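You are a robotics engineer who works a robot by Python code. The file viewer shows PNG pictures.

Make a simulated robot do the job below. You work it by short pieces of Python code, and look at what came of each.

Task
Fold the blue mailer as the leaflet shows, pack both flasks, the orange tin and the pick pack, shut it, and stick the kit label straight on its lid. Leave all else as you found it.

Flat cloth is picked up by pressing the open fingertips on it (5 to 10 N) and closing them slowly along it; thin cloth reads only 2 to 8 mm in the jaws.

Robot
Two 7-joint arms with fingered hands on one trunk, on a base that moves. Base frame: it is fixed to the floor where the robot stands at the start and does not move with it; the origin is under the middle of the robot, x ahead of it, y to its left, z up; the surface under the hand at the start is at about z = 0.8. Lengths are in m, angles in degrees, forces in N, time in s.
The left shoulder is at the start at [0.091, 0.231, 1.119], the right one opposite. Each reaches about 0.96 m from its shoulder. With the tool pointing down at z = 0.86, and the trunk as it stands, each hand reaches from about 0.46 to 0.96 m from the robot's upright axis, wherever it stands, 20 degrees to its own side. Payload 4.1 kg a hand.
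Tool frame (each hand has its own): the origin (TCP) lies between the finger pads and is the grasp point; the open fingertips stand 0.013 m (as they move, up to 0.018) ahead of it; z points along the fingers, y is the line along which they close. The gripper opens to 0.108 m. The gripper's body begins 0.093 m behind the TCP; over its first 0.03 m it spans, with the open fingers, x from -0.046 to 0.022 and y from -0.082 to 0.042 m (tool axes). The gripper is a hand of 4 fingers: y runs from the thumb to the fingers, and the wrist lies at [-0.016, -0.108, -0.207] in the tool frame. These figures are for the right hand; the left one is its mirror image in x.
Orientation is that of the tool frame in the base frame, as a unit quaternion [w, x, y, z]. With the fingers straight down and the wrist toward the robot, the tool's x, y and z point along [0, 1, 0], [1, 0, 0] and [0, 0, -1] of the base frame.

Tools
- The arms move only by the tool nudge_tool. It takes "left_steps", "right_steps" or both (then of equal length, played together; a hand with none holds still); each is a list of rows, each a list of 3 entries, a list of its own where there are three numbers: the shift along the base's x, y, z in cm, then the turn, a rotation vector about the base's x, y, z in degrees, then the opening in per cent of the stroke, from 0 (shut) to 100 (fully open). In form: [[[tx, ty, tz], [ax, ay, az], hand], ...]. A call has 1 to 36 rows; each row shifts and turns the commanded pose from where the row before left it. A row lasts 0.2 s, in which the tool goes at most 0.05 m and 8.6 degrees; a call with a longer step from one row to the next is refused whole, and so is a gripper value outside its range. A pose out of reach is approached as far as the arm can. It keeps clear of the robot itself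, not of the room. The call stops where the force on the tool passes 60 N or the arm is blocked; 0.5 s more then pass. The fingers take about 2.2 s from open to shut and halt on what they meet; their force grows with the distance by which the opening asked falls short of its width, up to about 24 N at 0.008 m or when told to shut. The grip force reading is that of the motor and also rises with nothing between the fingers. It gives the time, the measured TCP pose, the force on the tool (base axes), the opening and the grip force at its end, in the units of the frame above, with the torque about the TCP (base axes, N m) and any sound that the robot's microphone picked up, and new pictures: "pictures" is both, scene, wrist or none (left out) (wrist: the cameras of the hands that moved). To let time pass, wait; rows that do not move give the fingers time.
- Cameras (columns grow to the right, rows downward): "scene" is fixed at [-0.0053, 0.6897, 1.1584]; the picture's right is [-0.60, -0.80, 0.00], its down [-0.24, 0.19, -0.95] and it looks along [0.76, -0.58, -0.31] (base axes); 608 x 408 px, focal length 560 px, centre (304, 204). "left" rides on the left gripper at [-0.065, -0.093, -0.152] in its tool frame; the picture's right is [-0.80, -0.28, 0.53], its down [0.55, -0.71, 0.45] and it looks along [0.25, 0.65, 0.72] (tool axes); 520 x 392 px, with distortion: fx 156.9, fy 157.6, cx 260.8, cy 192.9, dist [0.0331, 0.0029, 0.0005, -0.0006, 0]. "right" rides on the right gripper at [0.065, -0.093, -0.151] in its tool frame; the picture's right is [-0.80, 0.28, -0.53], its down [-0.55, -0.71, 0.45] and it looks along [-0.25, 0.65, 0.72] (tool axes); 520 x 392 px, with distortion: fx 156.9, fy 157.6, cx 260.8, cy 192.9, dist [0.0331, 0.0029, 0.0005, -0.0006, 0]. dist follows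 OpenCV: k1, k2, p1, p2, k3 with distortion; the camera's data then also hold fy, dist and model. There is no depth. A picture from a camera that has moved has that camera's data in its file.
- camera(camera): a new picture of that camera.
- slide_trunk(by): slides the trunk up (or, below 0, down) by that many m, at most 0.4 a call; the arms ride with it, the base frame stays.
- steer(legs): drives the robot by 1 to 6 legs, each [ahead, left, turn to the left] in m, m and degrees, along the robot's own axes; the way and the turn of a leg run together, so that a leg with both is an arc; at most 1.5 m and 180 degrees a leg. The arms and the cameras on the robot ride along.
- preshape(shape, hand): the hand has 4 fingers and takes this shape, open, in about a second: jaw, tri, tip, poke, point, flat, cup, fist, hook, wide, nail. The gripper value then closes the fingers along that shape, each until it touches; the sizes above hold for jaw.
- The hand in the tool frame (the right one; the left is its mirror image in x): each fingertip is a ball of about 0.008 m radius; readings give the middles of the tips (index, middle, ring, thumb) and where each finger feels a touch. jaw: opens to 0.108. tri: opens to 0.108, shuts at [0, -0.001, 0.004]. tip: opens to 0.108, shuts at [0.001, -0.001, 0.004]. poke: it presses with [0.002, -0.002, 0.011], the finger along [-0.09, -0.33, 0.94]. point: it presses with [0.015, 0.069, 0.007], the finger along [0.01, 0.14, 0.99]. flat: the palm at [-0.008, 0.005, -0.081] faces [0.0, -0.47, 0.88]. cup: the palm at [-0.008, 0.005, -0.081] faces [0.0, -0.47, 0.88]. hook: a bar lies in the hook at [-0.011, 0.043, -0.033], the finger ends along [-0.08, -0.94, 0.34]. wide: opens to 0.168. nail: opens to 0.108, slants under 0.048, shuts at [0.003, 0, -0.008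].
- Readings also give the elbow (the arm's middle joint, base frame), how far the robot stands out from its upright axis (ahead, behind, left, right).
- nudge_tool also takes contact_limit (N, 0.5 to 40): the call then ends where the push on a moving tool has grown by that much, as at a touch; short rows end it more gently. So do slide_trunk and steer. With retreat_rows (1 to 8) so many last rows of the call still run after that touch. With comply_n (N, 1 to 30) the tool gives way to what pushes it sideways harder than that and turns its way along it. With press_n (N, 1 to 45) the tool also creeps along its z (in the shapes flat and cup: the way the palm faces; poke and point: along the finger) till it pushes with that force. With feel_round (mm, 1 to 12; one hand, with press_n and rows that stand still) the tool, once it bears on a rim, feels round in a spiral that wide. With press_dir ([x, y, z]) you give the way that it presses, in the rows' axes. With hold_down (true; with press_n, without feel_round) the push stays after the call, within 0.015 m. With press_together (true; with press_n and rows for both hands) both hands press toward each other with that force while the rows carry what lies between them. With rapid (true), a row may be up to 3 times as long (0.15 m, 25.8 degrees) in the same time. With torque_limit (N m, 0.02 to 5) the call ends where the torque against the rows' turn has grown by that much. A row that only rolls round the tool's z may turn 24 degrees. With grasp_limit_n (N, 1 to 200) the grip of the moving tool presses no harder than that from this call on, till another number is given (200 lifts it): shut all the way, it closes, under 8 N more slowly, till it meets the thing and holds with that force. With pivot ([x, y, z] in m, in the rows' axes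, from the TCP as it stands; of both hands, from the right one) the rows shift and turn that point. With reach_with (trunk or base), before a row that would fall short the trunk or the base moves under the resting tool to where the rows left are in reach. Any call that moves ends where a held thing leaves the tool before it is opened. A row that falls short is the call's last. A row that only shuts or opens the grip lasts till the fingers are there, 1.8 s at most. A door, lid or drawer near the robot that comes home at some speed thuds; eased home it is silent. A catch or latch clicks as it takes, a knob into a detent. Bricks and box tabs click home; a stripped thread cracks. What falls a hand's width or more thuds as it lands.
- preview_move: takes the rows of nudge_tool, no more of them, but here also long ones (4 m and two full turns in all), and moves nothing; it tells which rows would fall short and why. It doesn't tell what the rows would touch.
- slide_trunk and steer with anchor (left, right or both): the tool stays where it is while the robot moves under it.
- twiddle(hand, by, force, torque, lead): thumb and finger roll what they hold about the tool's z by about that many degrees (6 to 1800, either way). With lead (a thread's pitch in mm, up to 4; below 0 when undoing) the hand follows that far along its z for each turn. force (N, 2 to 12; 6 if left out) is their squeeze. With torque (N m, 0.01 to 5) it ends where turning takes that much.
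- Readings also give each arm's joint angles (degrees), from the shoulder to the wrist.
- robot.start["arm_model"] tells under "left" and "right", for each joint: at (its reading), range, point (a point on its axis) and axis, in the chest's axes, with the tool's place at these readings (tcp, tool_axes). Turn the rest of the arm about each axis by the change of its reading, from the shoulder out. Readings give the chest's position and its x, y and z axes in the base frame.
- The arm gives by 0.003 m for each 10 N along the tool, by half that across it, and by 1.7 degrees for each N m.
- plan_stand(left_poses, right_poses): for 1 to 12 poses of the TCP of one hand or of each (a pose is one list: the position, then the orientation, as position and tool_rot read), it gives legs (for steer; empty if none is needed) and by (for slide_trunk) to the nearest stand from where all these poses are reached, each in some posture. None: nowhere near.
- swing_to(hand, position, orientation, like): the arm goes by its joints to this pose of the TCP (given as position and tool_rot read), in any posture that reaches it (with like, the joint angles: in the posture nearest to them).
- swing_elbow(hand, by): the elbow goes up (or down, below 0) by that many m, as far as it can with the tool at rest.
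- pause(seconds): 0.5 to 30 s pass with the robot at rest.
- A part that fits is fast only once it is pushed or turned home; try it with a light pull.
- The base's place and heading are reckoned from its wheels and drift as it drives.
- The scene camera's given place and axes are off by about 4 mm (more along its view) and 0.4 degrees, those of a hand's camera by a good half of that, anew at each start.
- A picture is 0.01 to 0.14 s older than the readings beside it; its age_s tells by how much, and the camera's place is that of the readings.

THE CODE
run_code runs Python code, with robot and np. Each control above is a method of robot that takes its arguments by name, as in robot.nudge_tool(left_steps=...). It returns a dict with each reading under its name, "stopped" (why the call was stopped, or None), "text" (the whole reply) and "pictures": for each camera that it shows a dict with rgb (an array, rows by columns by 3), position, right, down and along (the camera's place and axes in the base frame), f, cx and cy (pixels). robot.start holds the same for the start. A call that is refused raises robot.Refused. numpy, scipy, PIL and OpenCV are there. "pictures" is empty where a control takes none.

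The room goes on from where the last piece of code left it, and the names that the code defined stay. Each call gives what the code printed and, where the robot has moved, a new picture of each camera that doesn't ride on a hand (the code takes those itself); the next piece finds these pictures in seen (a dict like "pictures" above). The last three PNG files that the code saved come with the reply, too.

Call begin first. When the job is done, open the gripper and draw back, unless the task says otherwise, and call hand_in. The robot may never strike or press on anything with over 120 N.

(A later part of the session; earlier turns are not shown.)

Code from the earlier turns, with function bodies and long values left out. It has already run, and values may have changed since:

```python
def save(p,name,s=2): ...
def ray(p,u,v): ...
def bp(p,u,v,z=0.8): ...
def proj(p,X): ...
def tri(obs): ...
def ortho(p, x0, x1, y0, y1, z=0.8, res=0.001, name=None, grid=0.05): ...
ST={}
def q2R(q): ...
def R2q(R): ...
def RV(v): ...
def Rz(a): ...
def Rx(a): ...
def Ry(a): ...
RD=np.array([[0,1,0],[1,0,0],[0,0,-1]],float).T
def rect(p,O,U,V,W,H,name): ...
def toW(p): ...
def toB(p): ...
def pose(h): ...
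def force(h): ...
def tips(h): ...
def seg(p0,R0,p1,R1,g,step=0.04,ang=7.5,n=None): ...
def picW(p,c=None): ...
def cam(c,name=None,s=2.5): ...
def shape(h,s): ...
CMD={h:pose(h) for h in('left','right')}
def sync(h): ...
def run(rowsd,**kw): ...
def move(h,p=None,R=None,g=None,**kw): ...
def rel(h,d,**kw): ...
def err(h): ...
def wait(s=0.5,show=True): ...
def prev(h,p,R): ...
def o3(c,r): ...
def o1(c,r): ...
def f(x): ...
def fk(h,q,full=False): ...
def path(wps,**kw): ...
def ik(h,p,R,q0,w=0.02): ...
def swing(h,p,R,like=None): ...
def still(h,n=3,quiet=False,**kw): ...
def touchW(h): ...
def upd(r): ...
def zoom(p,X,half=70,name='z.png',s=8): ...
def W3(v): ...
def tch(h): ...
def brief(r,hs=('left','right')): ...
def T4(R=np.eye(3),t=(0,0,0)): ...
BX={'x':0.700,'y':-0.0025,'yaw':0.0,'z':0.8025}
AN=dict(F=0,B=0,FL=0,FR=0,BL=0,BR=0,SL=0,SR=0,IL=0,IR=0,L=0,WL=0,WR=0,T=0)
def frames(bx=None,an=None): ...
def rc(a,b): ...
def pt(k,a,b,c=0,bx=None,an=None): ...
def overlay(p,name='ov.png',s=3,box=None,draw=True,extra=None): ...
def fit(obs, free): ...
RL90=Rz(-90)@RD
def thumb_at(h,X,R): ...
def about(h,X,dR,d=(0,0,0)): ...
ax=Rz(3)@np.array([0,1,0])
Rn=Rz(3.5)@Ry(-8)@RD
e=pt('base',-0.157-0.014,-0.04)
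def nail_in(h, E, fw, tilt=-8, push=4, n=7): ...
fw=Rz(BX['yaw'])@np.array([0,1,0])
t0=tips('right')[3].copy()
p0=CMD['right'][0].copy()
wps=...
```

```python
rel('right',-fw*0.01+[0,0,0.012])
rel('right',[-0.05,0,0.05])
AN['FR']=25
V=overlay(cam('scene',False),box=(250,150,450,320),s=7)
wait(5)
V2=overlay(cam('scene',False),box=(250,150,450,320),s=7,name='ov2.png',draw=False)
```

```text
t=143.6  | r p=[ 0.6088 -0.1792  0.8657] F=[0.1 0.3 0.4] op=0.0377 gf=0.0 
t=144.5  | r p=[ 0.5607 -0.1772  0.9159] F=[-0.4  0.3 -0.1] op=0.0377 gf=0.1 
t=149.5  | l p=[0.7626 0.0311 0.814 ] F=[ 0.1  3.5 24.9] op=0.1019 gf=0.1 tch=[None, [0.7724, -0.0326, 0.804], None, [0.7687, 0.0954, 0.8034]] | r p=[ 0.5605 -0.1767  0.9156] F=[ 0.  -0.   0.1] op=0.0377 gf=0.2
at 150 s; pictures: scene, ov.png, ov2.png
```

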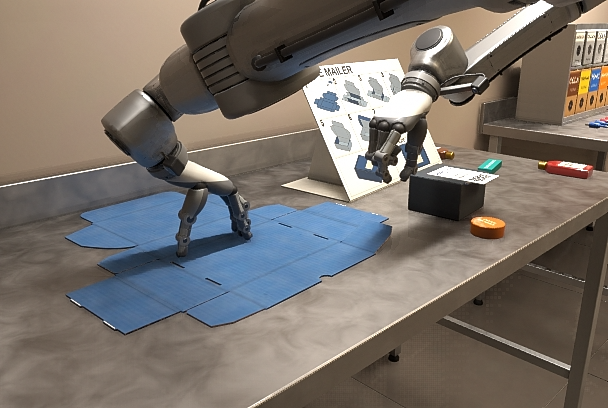

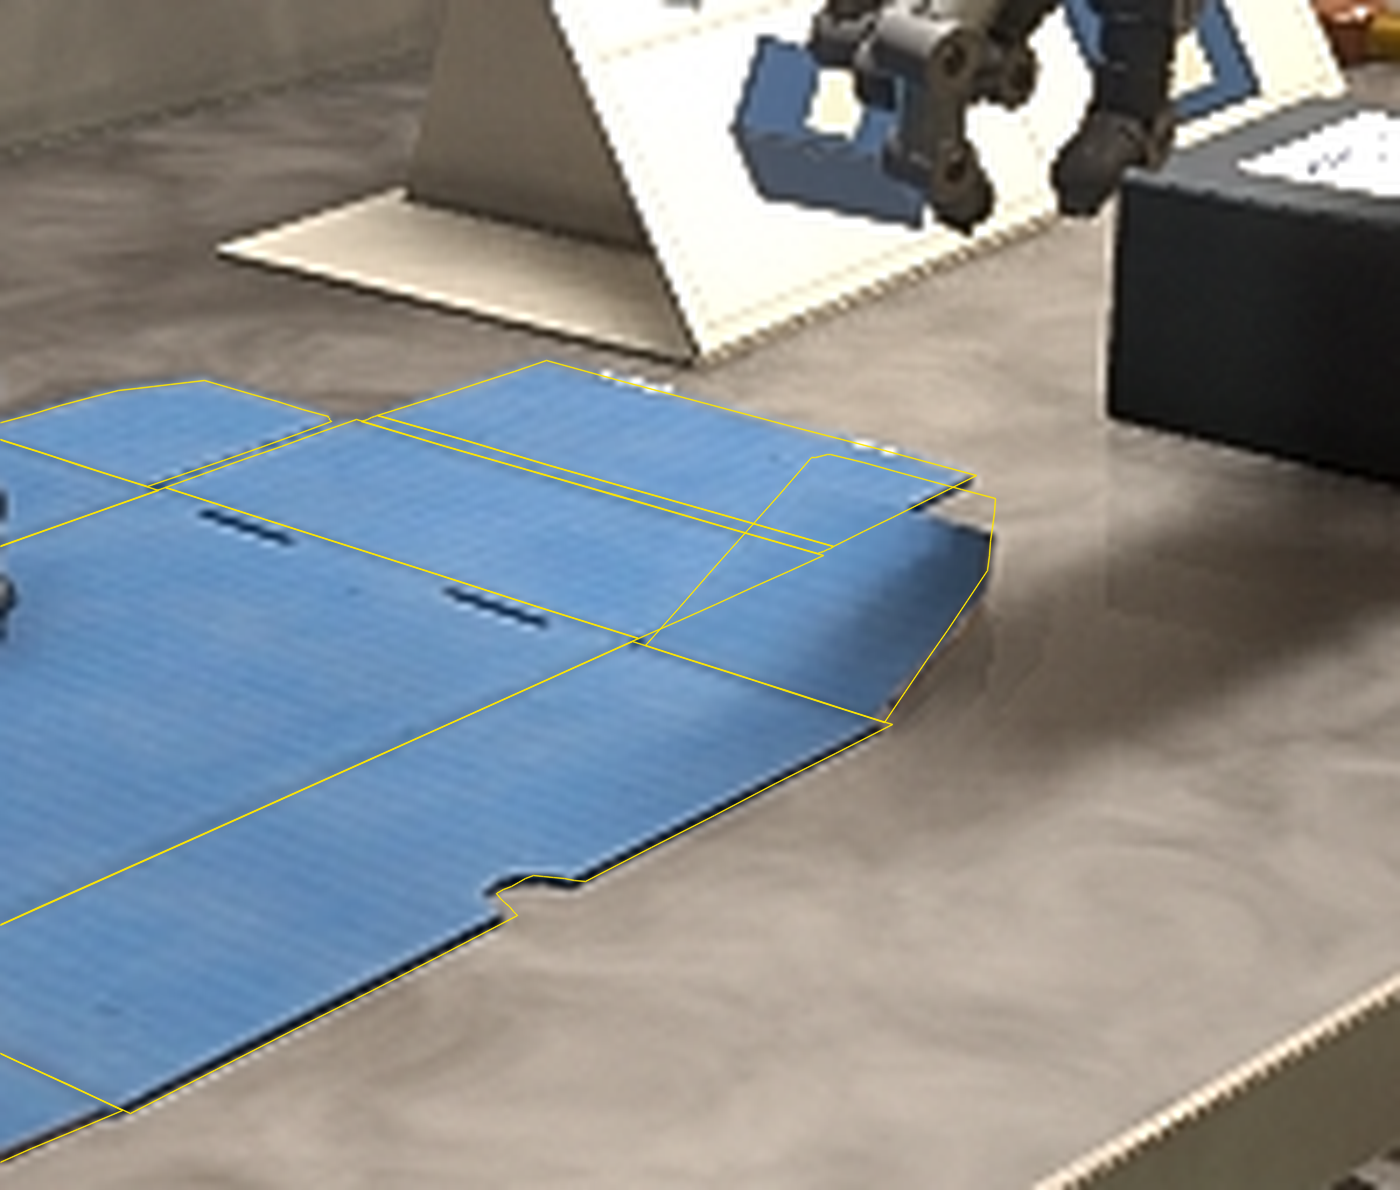

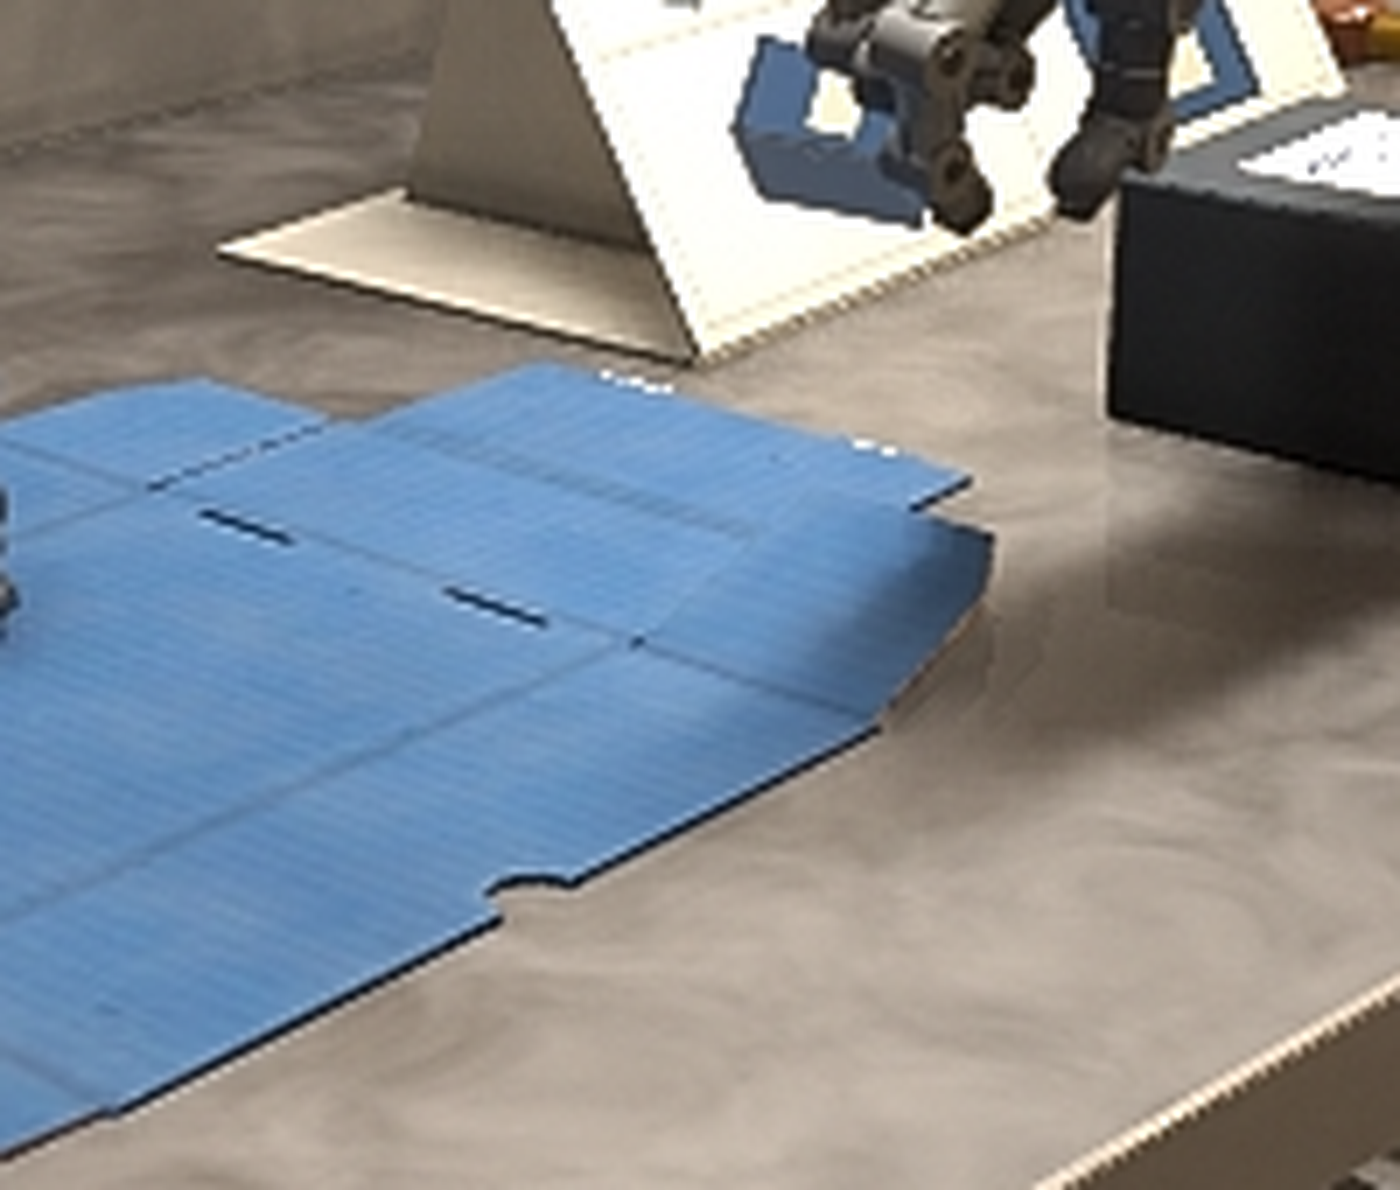

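```python
AN['FR']=17
def hold(h,X,R,F=22,up=0.015):
    move(h,[X[0],X[1],0.803+0.011+up],R,quiet=True)
    move(h,[X[0],X[1],0.805],R,contact_limit=3,step=0.004,quiet=True)
    still(h,6,press_n=F,hold_down=True)
def release(h,up=0.02):
    sync(h); rel(h,[0,0,up+0.008],quiet=True); sync(h)
def B(x,y,z): 
    p=Rz(BX['yaw'])@np.array([x,y,0])+[BX['x'],BX['y'],0]; p[2]=0.8+z; return p
def toBox(X): 
    p=Rz(-BX['yaw'])@(np.array(X)-[BX['x'],BX['y'],0.8]); return p
release('left')
hold('left',B(0.02,0.06,0),Rz(BX['yaw'])@Rx(-1.2)@RL90,22)
move('right',g=42)
Rt=Rz(BX['yaw']+40)@Ry(-14)@RD
move('right',thumb_at('right',B(-0.165,-0.21,0.05),Rt),Rt)
move('right',thumb_at('right',B(-0.165,-0.21,0.02),Rt),Rt)
move('right',thumb_at('right',B(-0.165,-0.21,0.0),Rt),Rt,contact_limit=2,step=0.003)
print(toBox(tips('right')[3]),toBox(tips('right')[0]))
zt=toBox(tips('right')[3])[2]+0.001
move('right',thumb_at('right',B(-0.141,-0.183,zt),Rt),Rt,step=0.005,contact_limit=4)
print(toBox(tips('right')[3]),toBox(tips('right')[0]))
V=overlay(cam('scene',False),box=(250,150,450,320),s=7,draw=False)
```

```text
t=155.3  | l p=[0.732  0.0557 0.8138] F=[-3.1  2.2 18.2] op=0.1057 gf=0.1 tch=[None, [0.7448, -0.0074, 0.803], None, [0.7356, 0.1184, 0.8043]] 
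t=156.2  | r p=[ 0.5592 -0.176   0.9162] F=[0.2 0.1 0. ] op=0.0454 gf=0.0 
t=158.1  | r p=[ 0.5854 -0.1974  0.8494] F=[-0.5  0.1 -0.1] op=0.0452 gf=0.1 
t=158.9  | r p=[ 0.5857 -0.1976  0.8196] F=[-0.9 -1.1 -0.3] op=0.0452 gf=0.0 
t=160.7 STOP stopped in row 6 (right hand): the force on the tool changed by as muc | r p=[ 0.5864 -0.1986  0.8073] F=[-0.5 -0.5  0.8] op=0.0453 gf=0.1 tch=[None, None, None, [0.5644, -0.216, 0.8005]] 
[-0.1616 -0.2056  0.0092] [-0.1178 -0.1668  0.0216]
t=162.4  | r p=[ 0.6047 -0.1754  0.8083] F=[ 0.2 -0.4  1.7] op=0.0474 gf=0.0 tch=[None, None, None, [0.5822, -0.1929, 0.802]] 
[-0.1424 -0.1844  0.0095] [-0.0979 -0.1449  0.0225]
at 162 s; pictures: scene, ov.png
```

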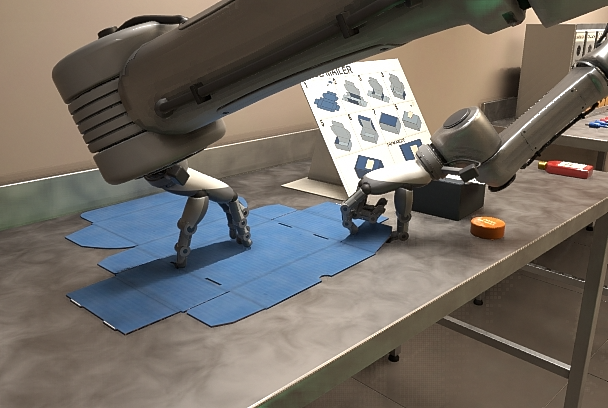

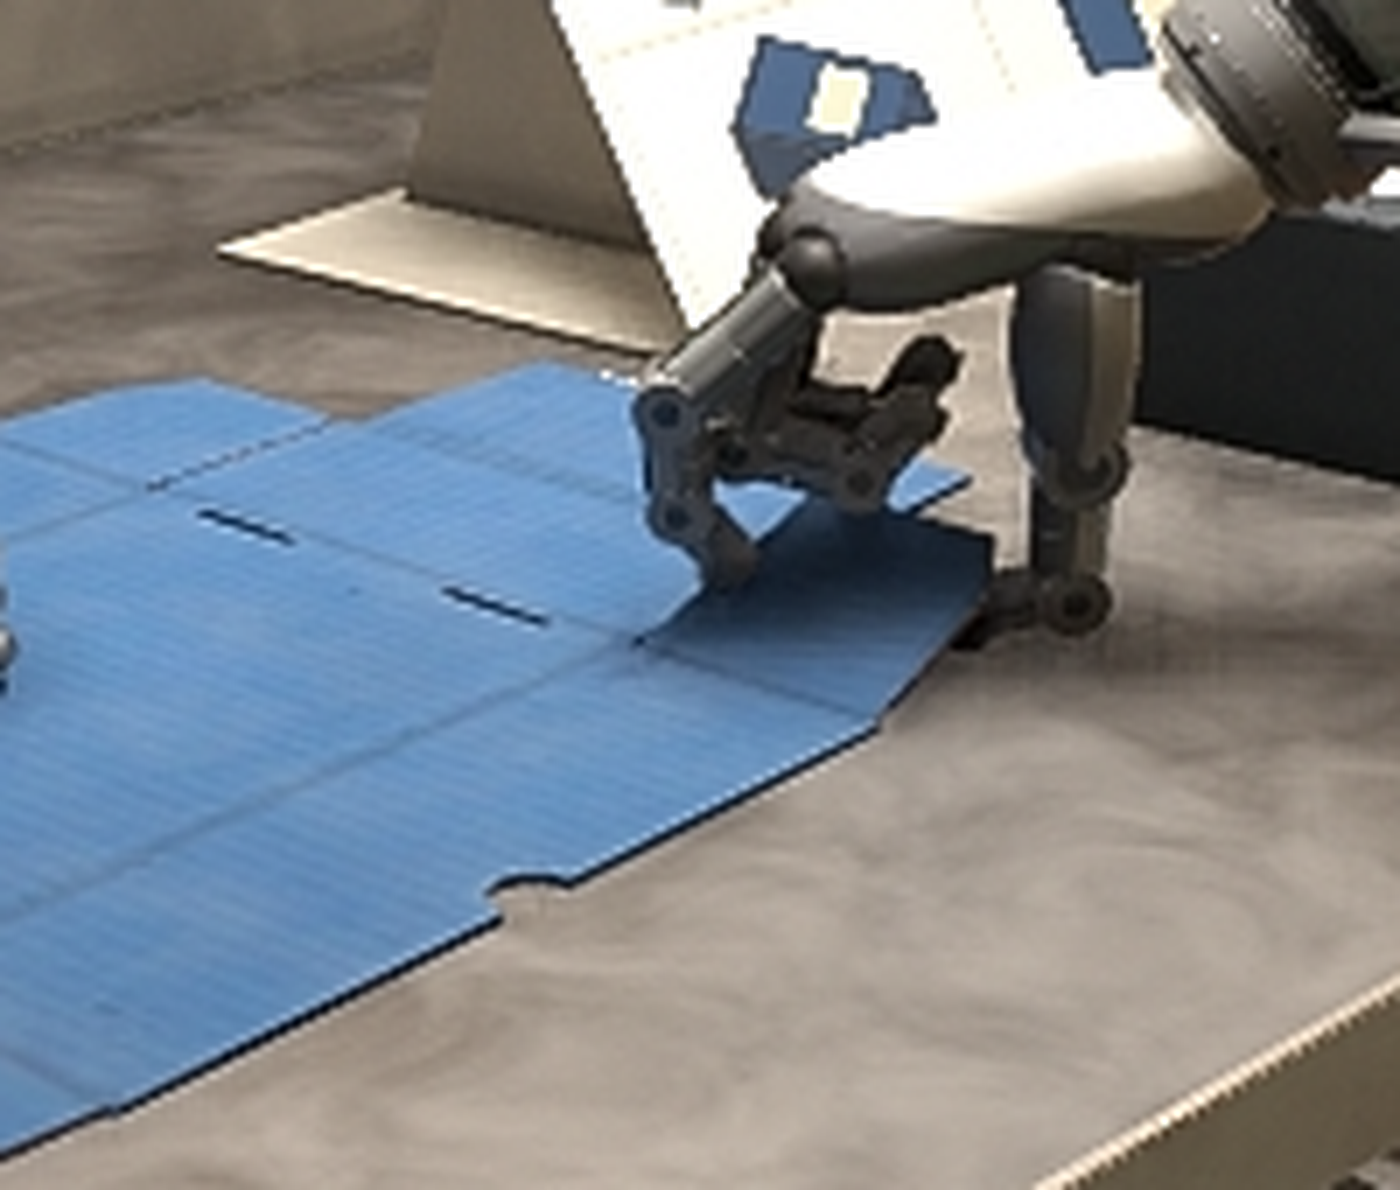

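```python
for y in (-0.16,-0.14,-0.12,-0.10):
    r=move('right',thumb_at('right',B(-0.142,y,0.0125),Rt),Rt,step=0.005,contact_limit=7)
    print(toBox(tips('right')[3]))
    if r['stopped']: break
V=overlay(cam('scene',False),box=(230,150,450,330),s=6,draw=False)
```

```text
t=163.9  | r p=[ 0.6035 -0.1515  0.8105] F=[ 0.4 -1.9  0. ] op=0.0473 gf=0.1 tch=[None, None, None, [0.5799, -0.1718, 0.8176]] 
[-0.1431 -0.1613  0.0108]
t=165.4  | r p=[ 0.6013 -0.1325  0.8123] F=[-0.6 -4.3 -0.6] op=0.0470 gf=0.1 tch=[None, None, None, [0.5781, -0.1518, 0.8166]] 
[-0.1439 -0.142   0.0135]
t=167.2 STOP stopped in row 4 (right hand): the force on the tool changed by as muc | r p=[ 0.6009 -0.1166  0.8113] F=[-4.4 -6.7  0.3] op=0.0473 gf=0.0 tch=[None, None, [0.6115, -0.1524, 0.8461], [0.5782, -0.1353, 0.8149]] 
[-0.1425 -0.1255  0.0131]
at 167 s; pictures: scene, ov.png
```

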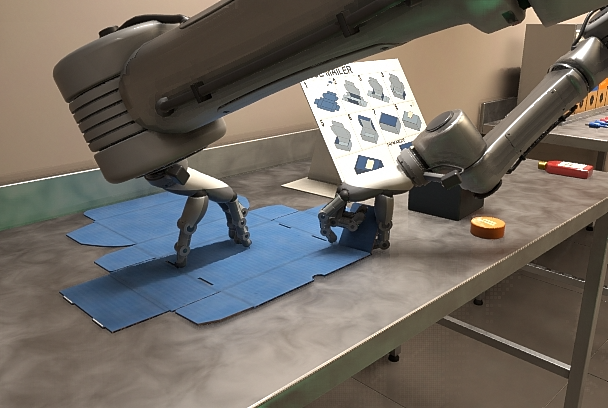

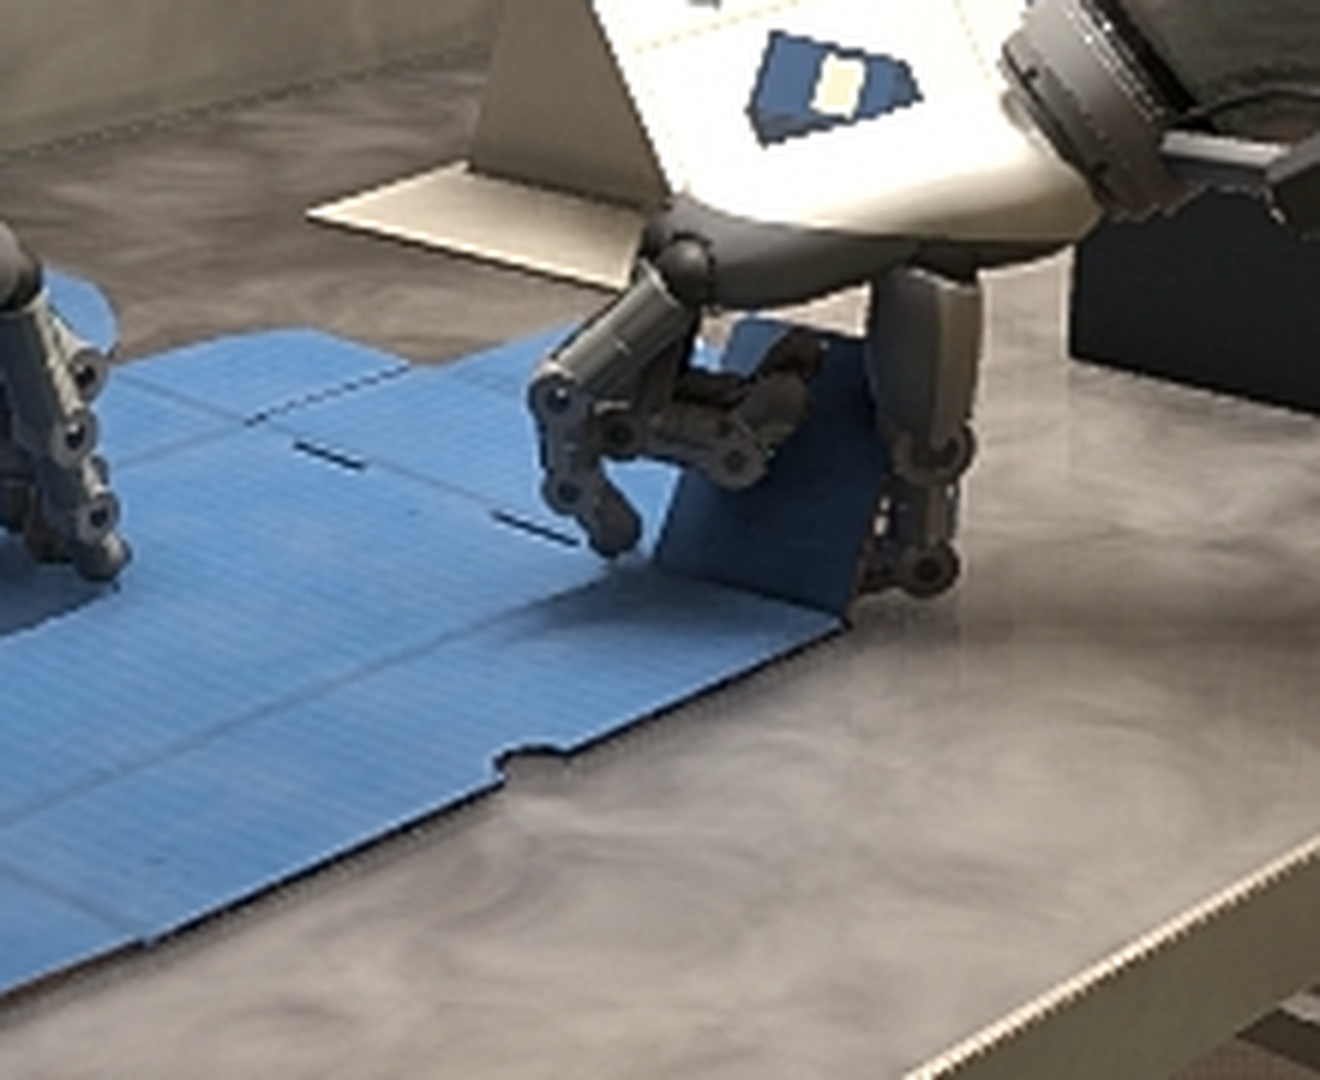

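```python
AN.update(FR=60,F=5)
SB=(20,130,460,408)
V=overlay(cam('scene',False),box=SB,s=3.4,draw=False)
```

```text
at 168 s; pictures: ov.png
```

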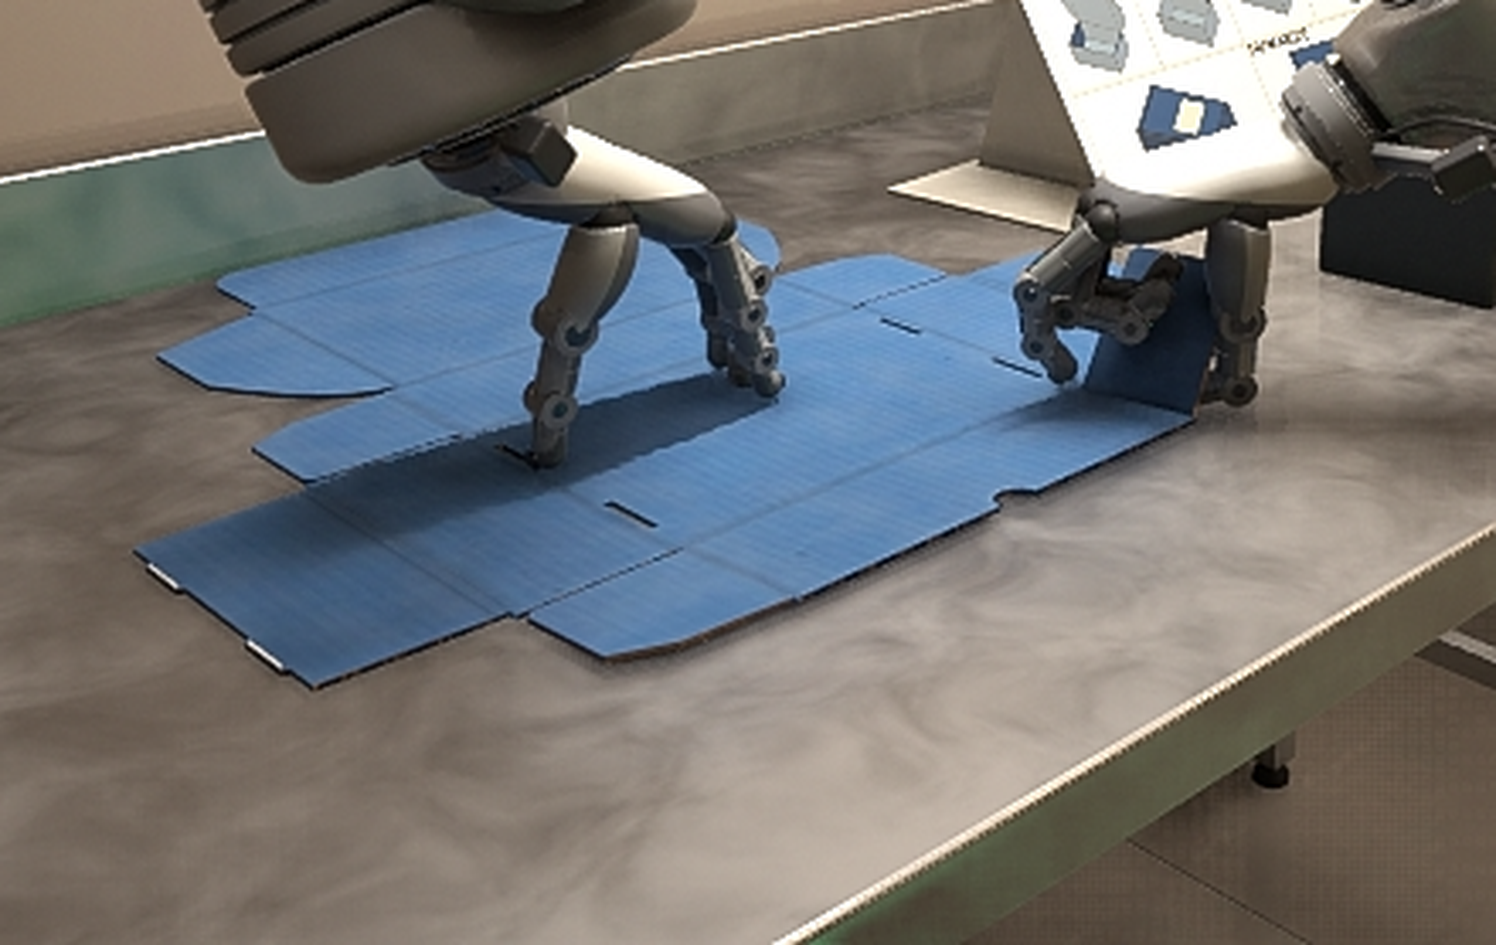

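```python
fit([(V,'IL',.071,-.0755,134,550),(V,'IL',.071,.0755,314,684),(V,'FL',.076,.057,606,656),(V,'WL',.067,-.13,156,357),(V,'BL',.076,-.057,251,449),(V,'base',.081,-.123,853,307),(V,'F',.076,.123,1192,418)],['x','y','yaw','F'])
H=B(-0.081,0,0.0015); ax=Rz(BX['yaw'])@np.array([0,1,0])
for i in range(4):
    w=[]; p,R=CMD['right']
    for k in range(1,5):
        D=RV(ax*3*k); w.append((H+D@(p-H),D@R))
    r=path({'right':w},contact_limit=10)
    print(toBox(tips('right')[3]))
    if r['stopped']: break
V=overlay(cam('scene',False),box=SB,s=3.4,draw=False)
```

```text
{'x': 720.4, 'y': -0.9, 'yaw': 1.1, 'F': 3.1} res [-0.4 -0.6 -0.1  0.2  0.   0.1 -1.8 -1.1  0.  -0.9  0.5 -0.4  1.6 -0.1]
t=169.3  | r p=[ 0.6024 -0.116   0.8175] F=[-4.1 -5.9 -1.7] op=0.0459 gf=0.1 tch=[None, None, [0.62, -0.1512, 0.851], [0.5811, -0.1349, 0.8267]] 
[-0.1417 -0.1358  0.0239]
t=170.6  | r p=[ 0.6081 -0.1156  0.8266] F=[-3.9 -5.9 -2.1] op=0.0474 gf=0.1 tch=[None, None, [0.6322, -0.1508, 0.8561], [0.589, -0.134, 0.8393]] 
[-0.1348 -0.1356  0.0357]
t=171.9  | r p=[ 0.6137 -0.1151  0.8311] F=[-3.9 -5.1 -2.3] op=0.0458 gf=0.2 tch=[None, None, [0.6431, -0.1506, 0.855], [0.5988, -0.1325, 0.8481]] 
[-0.1264 -0.1355  0.0442]
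t=173.2  | r p=[ 0.6204 -0.1147  0.8359] F=[-4.5 -5.4 -2.8] op=0.0453 gf=0.2 tch=[None, None, [0.6549, -0.1497, 0.8527], [0.6087, -0.1321, 0.8552]] 
[-0.1158 -0.1329  0.0535]
at 173 s; pictures: scene, ov.png
```

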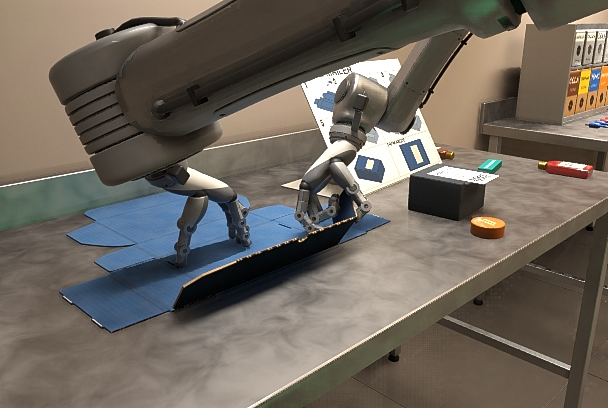

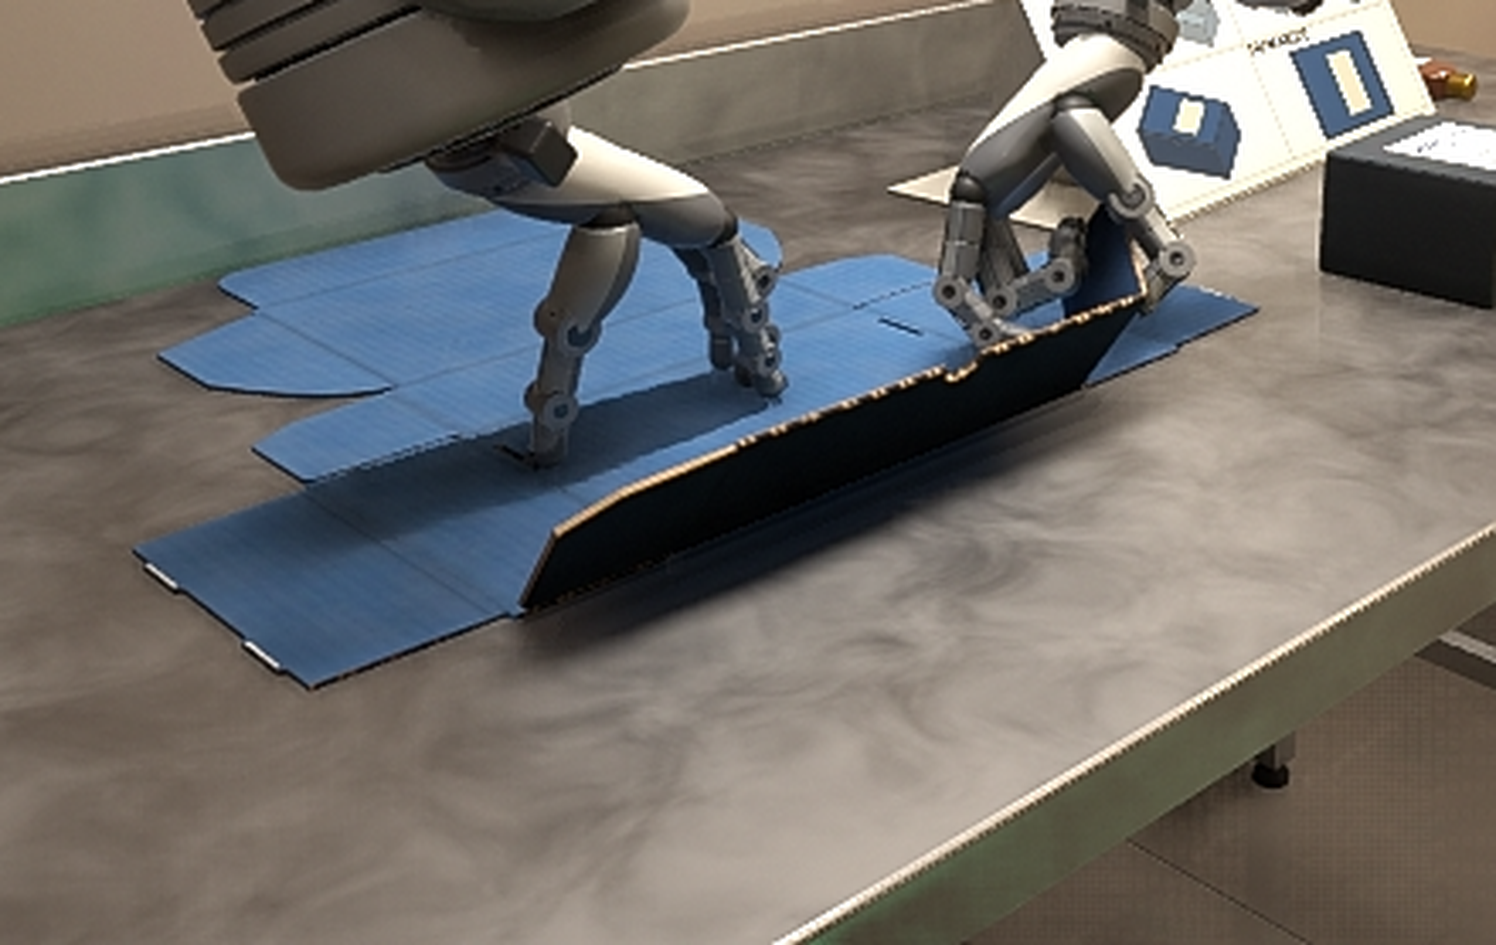

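```python
r=rel('right',[0,-0.018,0.0],step=0.005,contact_limit=8)
r=rel('right',[0.01,-0.022,0.03],step=0.005,contact_limit=8)
r=rel('right',[0.0,-0.0,0.05],step=0.01,contact_limit=8)
AN.update(F=25,FR=30)
V=overlay(cam('scene',False),box=SB,s=3.4)
```

```text
t=174.5  | r p=[ 0.6212 -0.13    0.839 ] F=[-2.3  0.4  1.5] op=0.0431 gf=0.1 tch=[None, None, [0.6539, -0.1642, 0.8549], [0.6212, -0.1602, 0.8797]] 
t=176.7  | r p=[ 0.632  -0.1544  0.8696] F=[ 0.5 -0.6  1.3] op=0.0455 gf=0.0 tch=[None, None, None, [0.6217, -0.1703, 0.8843]] 
t=179.3  | r p=[ 0.6325 -0.1546  0.9174] F=[ 0.5 -0.2 -0.4] op=0.0462 gf=0.0
at 179 s; pictures: scene, ov.png
```

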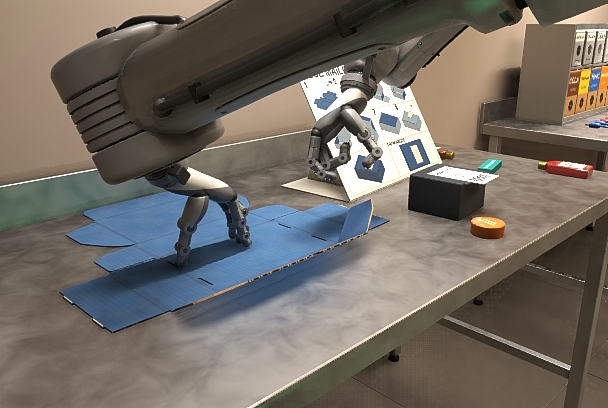

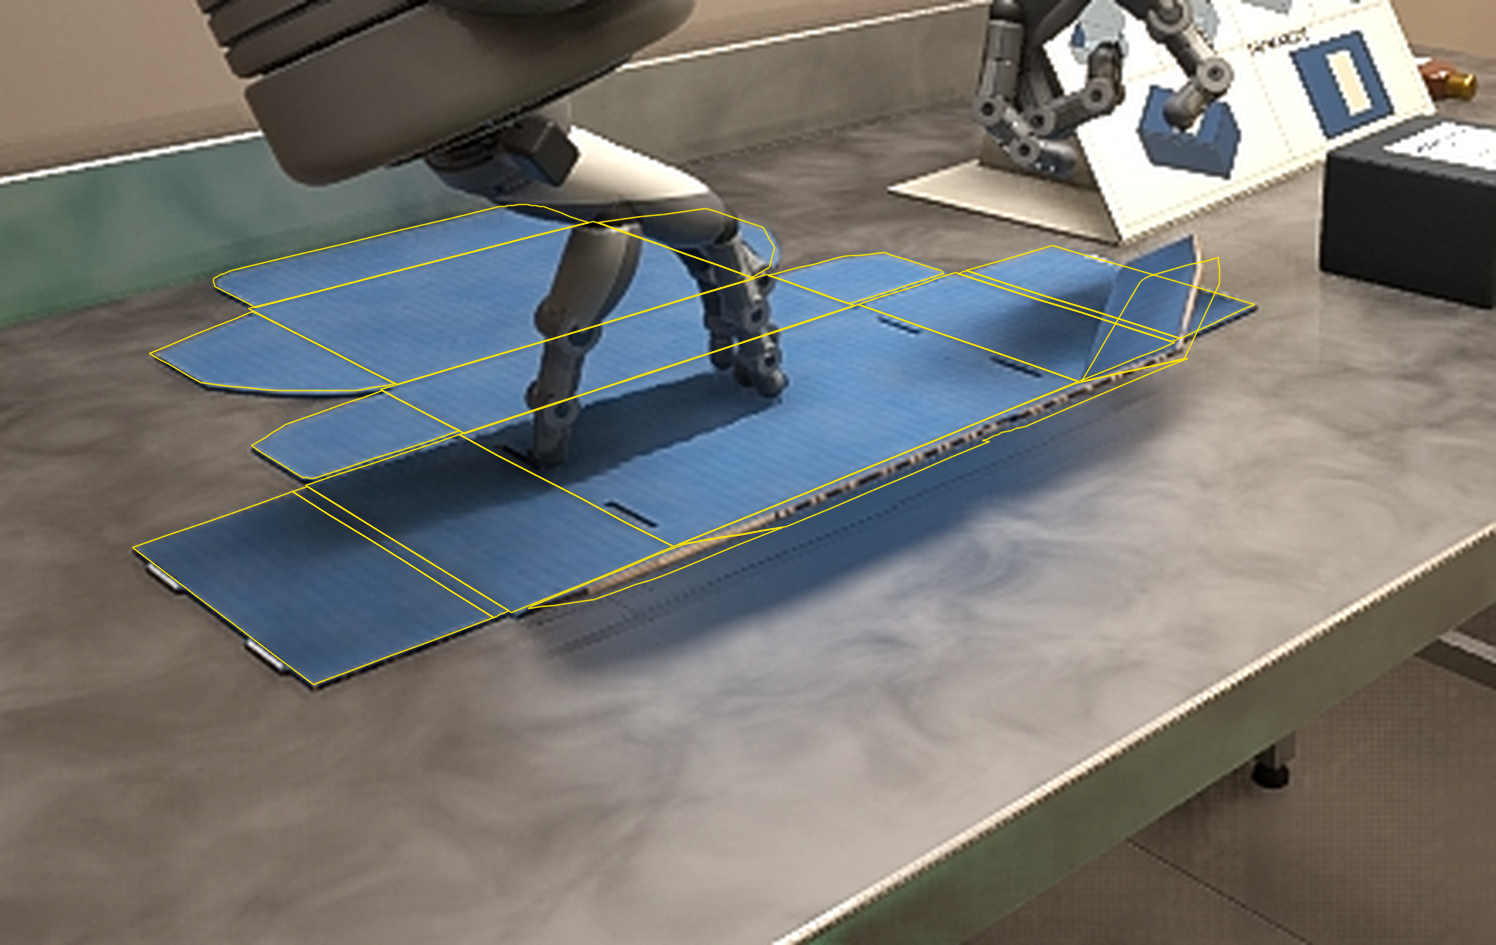

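```python
AN.update(F=28,FR=45)
Rt=Rz(BX['yaw'])@Ry(-14)@RD
def arcpt(a,r,off,y):
    a=np.radians(a); return B(-0.081-r*np.cos(a)-off*np.sin(a),y,0.0015+r*np.sin(a)-off*np.cos(a))
move('right',thumb_at('right',B(-0.175,-0.062,0.12),Rt),Rt)
move('right',thumb_at('right',B(-0.165,-0.062,0.022),Rt),Rt,contact_limit=4)
move('right',thumb_at('right',arcpt(25,0.062,0.0105,-0.062),Rt),Rt,contact_limit=4)
for aa in ([30,35,40,45],[50,55,60,65],[70,75,80,85]):
    r=path({'right':[(thumb_at('right',arcpt(a,0.062,0.0105,-0.062),Rt),) for a in aa]},contact_limit=10)
    if r['stopped']: break
AN['F']=85
V=overlay(cam('scene',False),box=SB,s=3.4)
```

```text
t=181.7  | r p=[ 0.5814 -0.0634  0.9172] F=[-0.2 -0.6 -0.8] op=0.0463 gf=0.0 
t=186.2  | r p=[ 0.59   -0.0617  0.819 ] F=[ 0.7  0.1 -0.2] op=0.0463 gf=0.1 
t=187.5  | r p=[ 0.6126 -0.063   0.8163] F=[1.2 0.6 0.2] op=0.0463 gf=0.1 
t=188.9  | r p=[ 0.6229 -0.061   0.8341] F=[-1.8 -0.6 -3.5] op=0.0478 gf=0.0 tch=[None, None, None, [0.5942, -0.0637, 0.8397]] 
t=190.3  | r p=[ 0.6382 -0.0594  0.8518] F=[-4.  -0.9 -4. ] op=0.0470 gf=0.1 tch=[None, None, None, [0.6112, -0.062, 0.8562]] 
t=191.7  | r p=[ 0.6576 -0.0582  0.8583] F=[-3.5 -1.4 -2.5] op=0.0461 gf=0.1 tch=[None, None, None, [0.6327, -0.0605, 0.8587]]
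at 192 s; pictures: scene, ov.png
```

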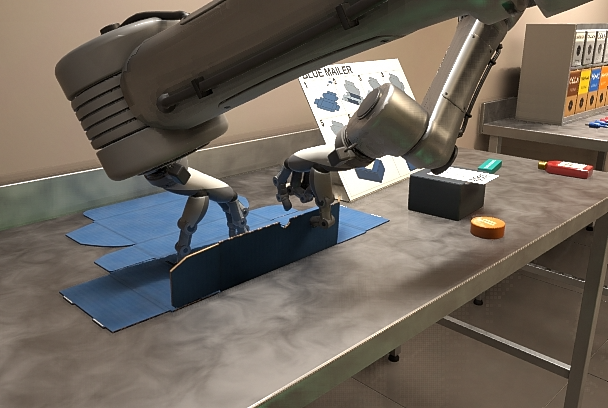

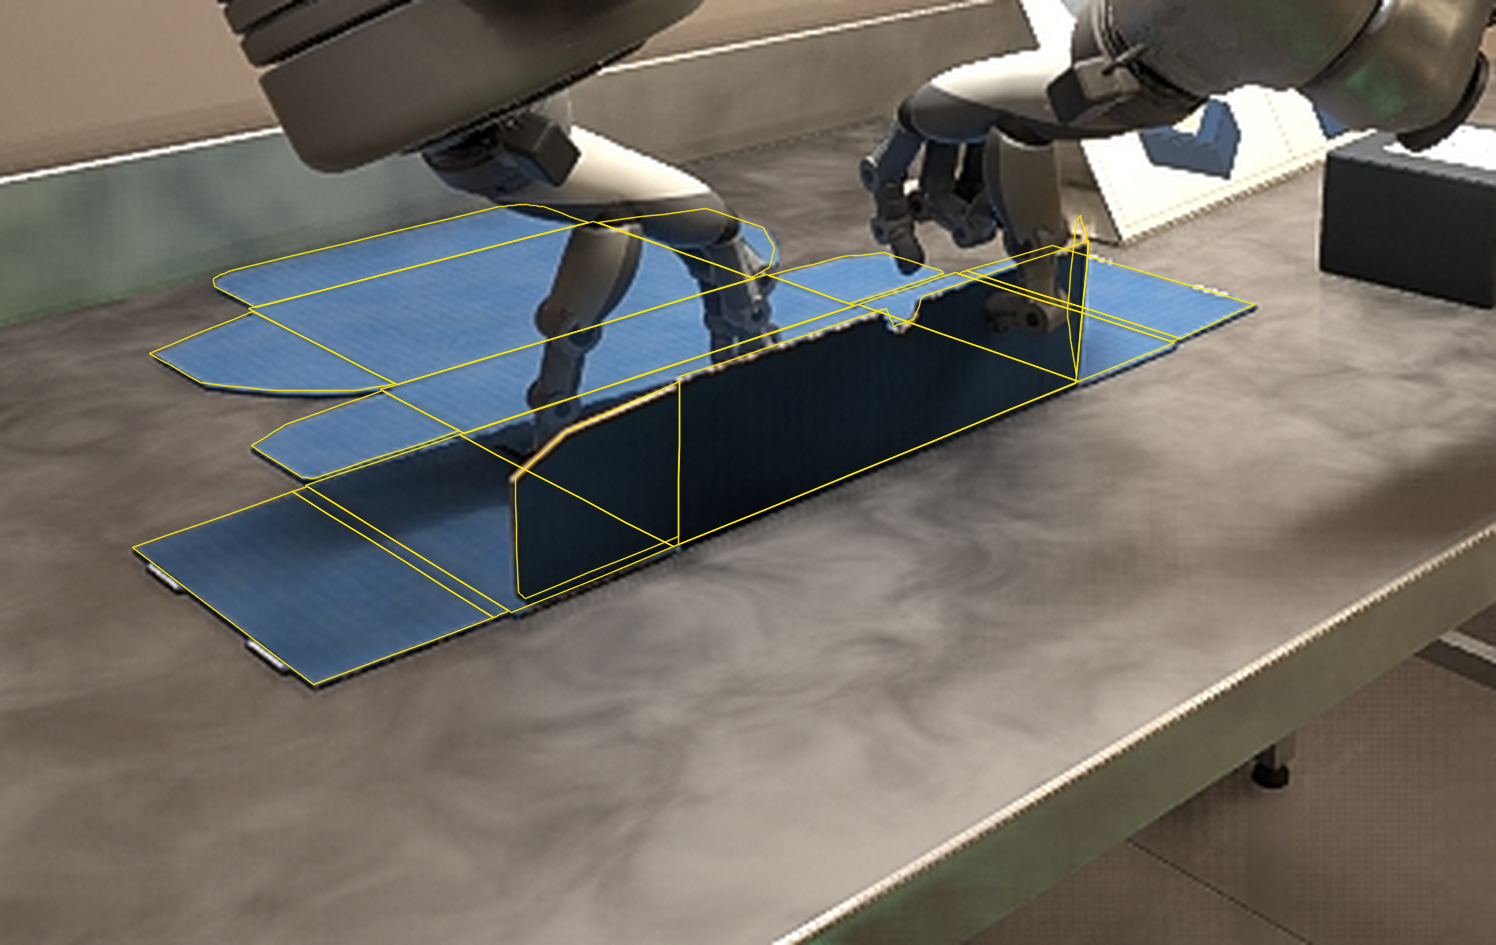

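```python
path({'right':[(thumb_at('right',arcpt(a,0.062,0.0105,-0.062),Rt),) for a in (70,55,48)]})
rel('right',[-0.03,0,0.0]); rel('right',[0.0,0,0.07])
shape('right','jaw')
AN['F']=59
V=overlay(cam('scene',False),box=SB,s=3.4)
def arm(h):
    p,R,pts=fk(h,ST[h+'_joint angles'],True); print(h,ST[h+'_joint angles'],'elbow',pts[3],'wrist',pts[5])
arm('left');arm('right')
```

```text
t=192.8  | r p=[ 0.6249 -0.0607  0.8384] F=[-0.5 -0.2  0.6] op=0.0441 gf=0.1 
t=193.6  | r p=[ 0.593  -0.0611  0.8383] F=[-0.1 -0.4  0.4] op=0.0451 gf=0.1 
t=195.0  | r p=[ 0.5937 -0.0636  0.9079] F=[0.2 0.1 1. ] op=0.0451 gf=0.0 
t=195.9  | r p=[ 0.5938 -0.0637  0.9077] F=[ 0.5 -0.8 -0.5] op=0.1038 gf=0.0 
[[ 0.0079  0.059   0.0043]
 [-0.0092  0.0585  0.0054]
 [-0.028   0.0543  0.0023]
 [-0.007  -0.06    0.002 ]]
left [62.3, 26.4, -60.2, 58.5, 98.1, -57.8, -56.6] elbow [0.4372 0.3155 1.1046] wrist [0.7375 0.1697 1.0218]
right [89.2, 40.5, -120.8, 123.4, 14.9, -74.8, 132.2] elbow [ 0.4511 -0.3617  1.2782] wrist [ 0.4376 -0.082   1.0862]
at 196 s; pictures: scene, ov.png
```

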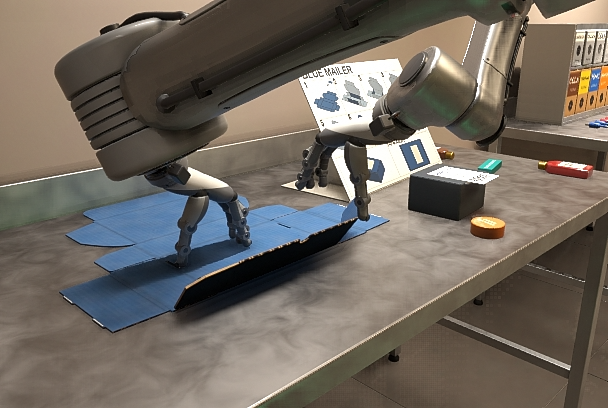

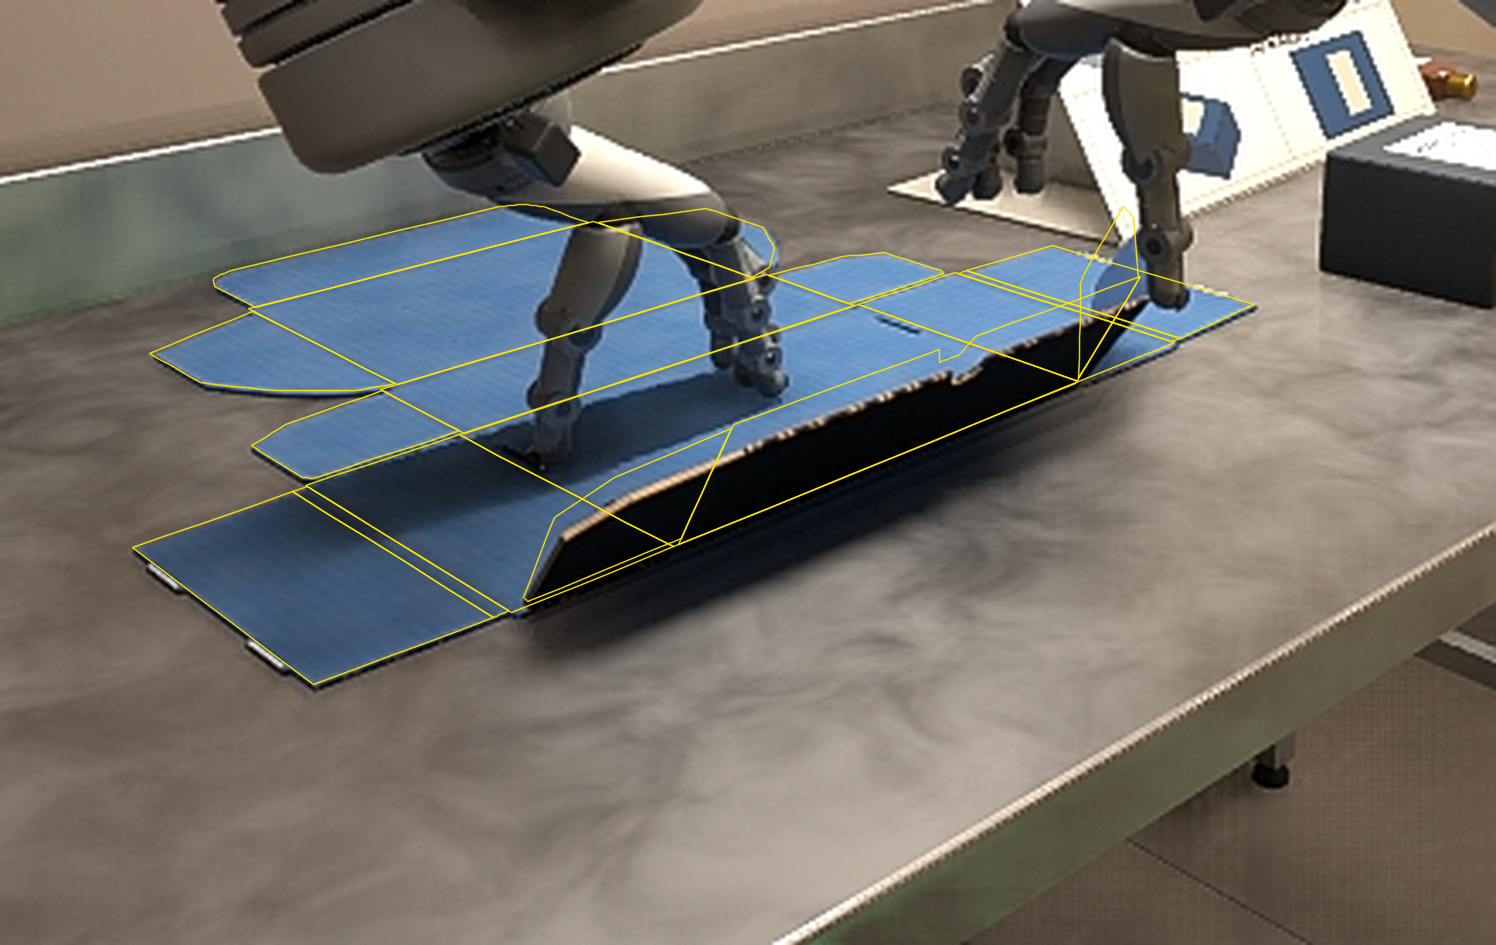

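```python
AN.update(F=48,FR=38)
def Rw(a): return Rz(BX['yaw'])@Ry(a-90)@RD
move('right',g=70)
move('right',arcpt(68,0.12,0,-0.120),Rw(68))
move('right',arcpt(68,0.058,0,-0.120),Rw(68),contact_limit=5)
V=overlay(cam('scene',False),box=(230,130,450,330),s=5,draw=False,name='ov1.png')
for g in (50,30,15,5,0):
    move('right',g=g)
print(np.array(ST['right_fingertips']))
V=overlay(cam('scene',False),box=(230,130,450,330),s=5,draw=False); cam('right');
```

```text
t=197.2  | r p=[ 0.5937 -0.0637  0.9078] F=[0.2 0.1 0.1] op=0.0754 gf=0.0 
t=198.3  | r p=[ 0.5971 -0.1237  0.9127] F=[-0.1 -0.1  0.2] op=0.0753 gf=0.1 
t=201.1  | r p=[ 0.6177 -0.1221  0.8573] F=[0.6 0.7 0.3] op=0.0753 gf=0.1 
t=202.4  | r p=[ 0.6175 -0.1222  0.8573] F=[ 0.2 -0.  -0.1] op=0.0540 gf=0.0 
t=203.9  | r p=[ 0.6176 -0.122   0.8576] F=[-0.8 -0.3 -0.5] op=0.0295 gf=0.1 
t=205.3  | r p=[ 0.6181 -0.1232  0.8562] F=[-0.8 -0.9 -0.3] op=0.0150 gf=10.6 tch=[[0.6214, -0.1157, 0.856], [0.6227, -0.1336, 0.8565], [0.6228, -0.1509, 0.8588], [0.6178, -0.1213, 0.8558]] 
t=206.0  | r p=[ 0.6162 -0.1229  0.8582] F=[-2.  -1.9  0. ] op=0.0099 gf=18.4 tch=[[0.6181, -0.1147, 0.8573], [0.6203, -0.1325, 0.8579], [0.62, -0.1513, 0.8589], [0.6159, -0.1211, 0.8568]] 
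t=206.7  | r p=[ 0.6161 -0.1224  0.8587] F=[-2.3 -2.1  0.7] op=0.0070 gf=24.4 tch=[[0.6186, -0.1161, 0.8582], [0.6184, -0.1327, 0.8573], [0.6167, -0.1494, 0.8601], [0.6165, -0.1199, 0.8581]] 
[[ 0.0056  0.0074  0.0027]
 [-0.0096  0.0081  0.0028]
 [-0.0286  0.0072  0.0003]
 [ 0.0013 -0.0058  0.0015]]
at 207 s; pictures: scene, ov1.png, ov.png, right.png
```

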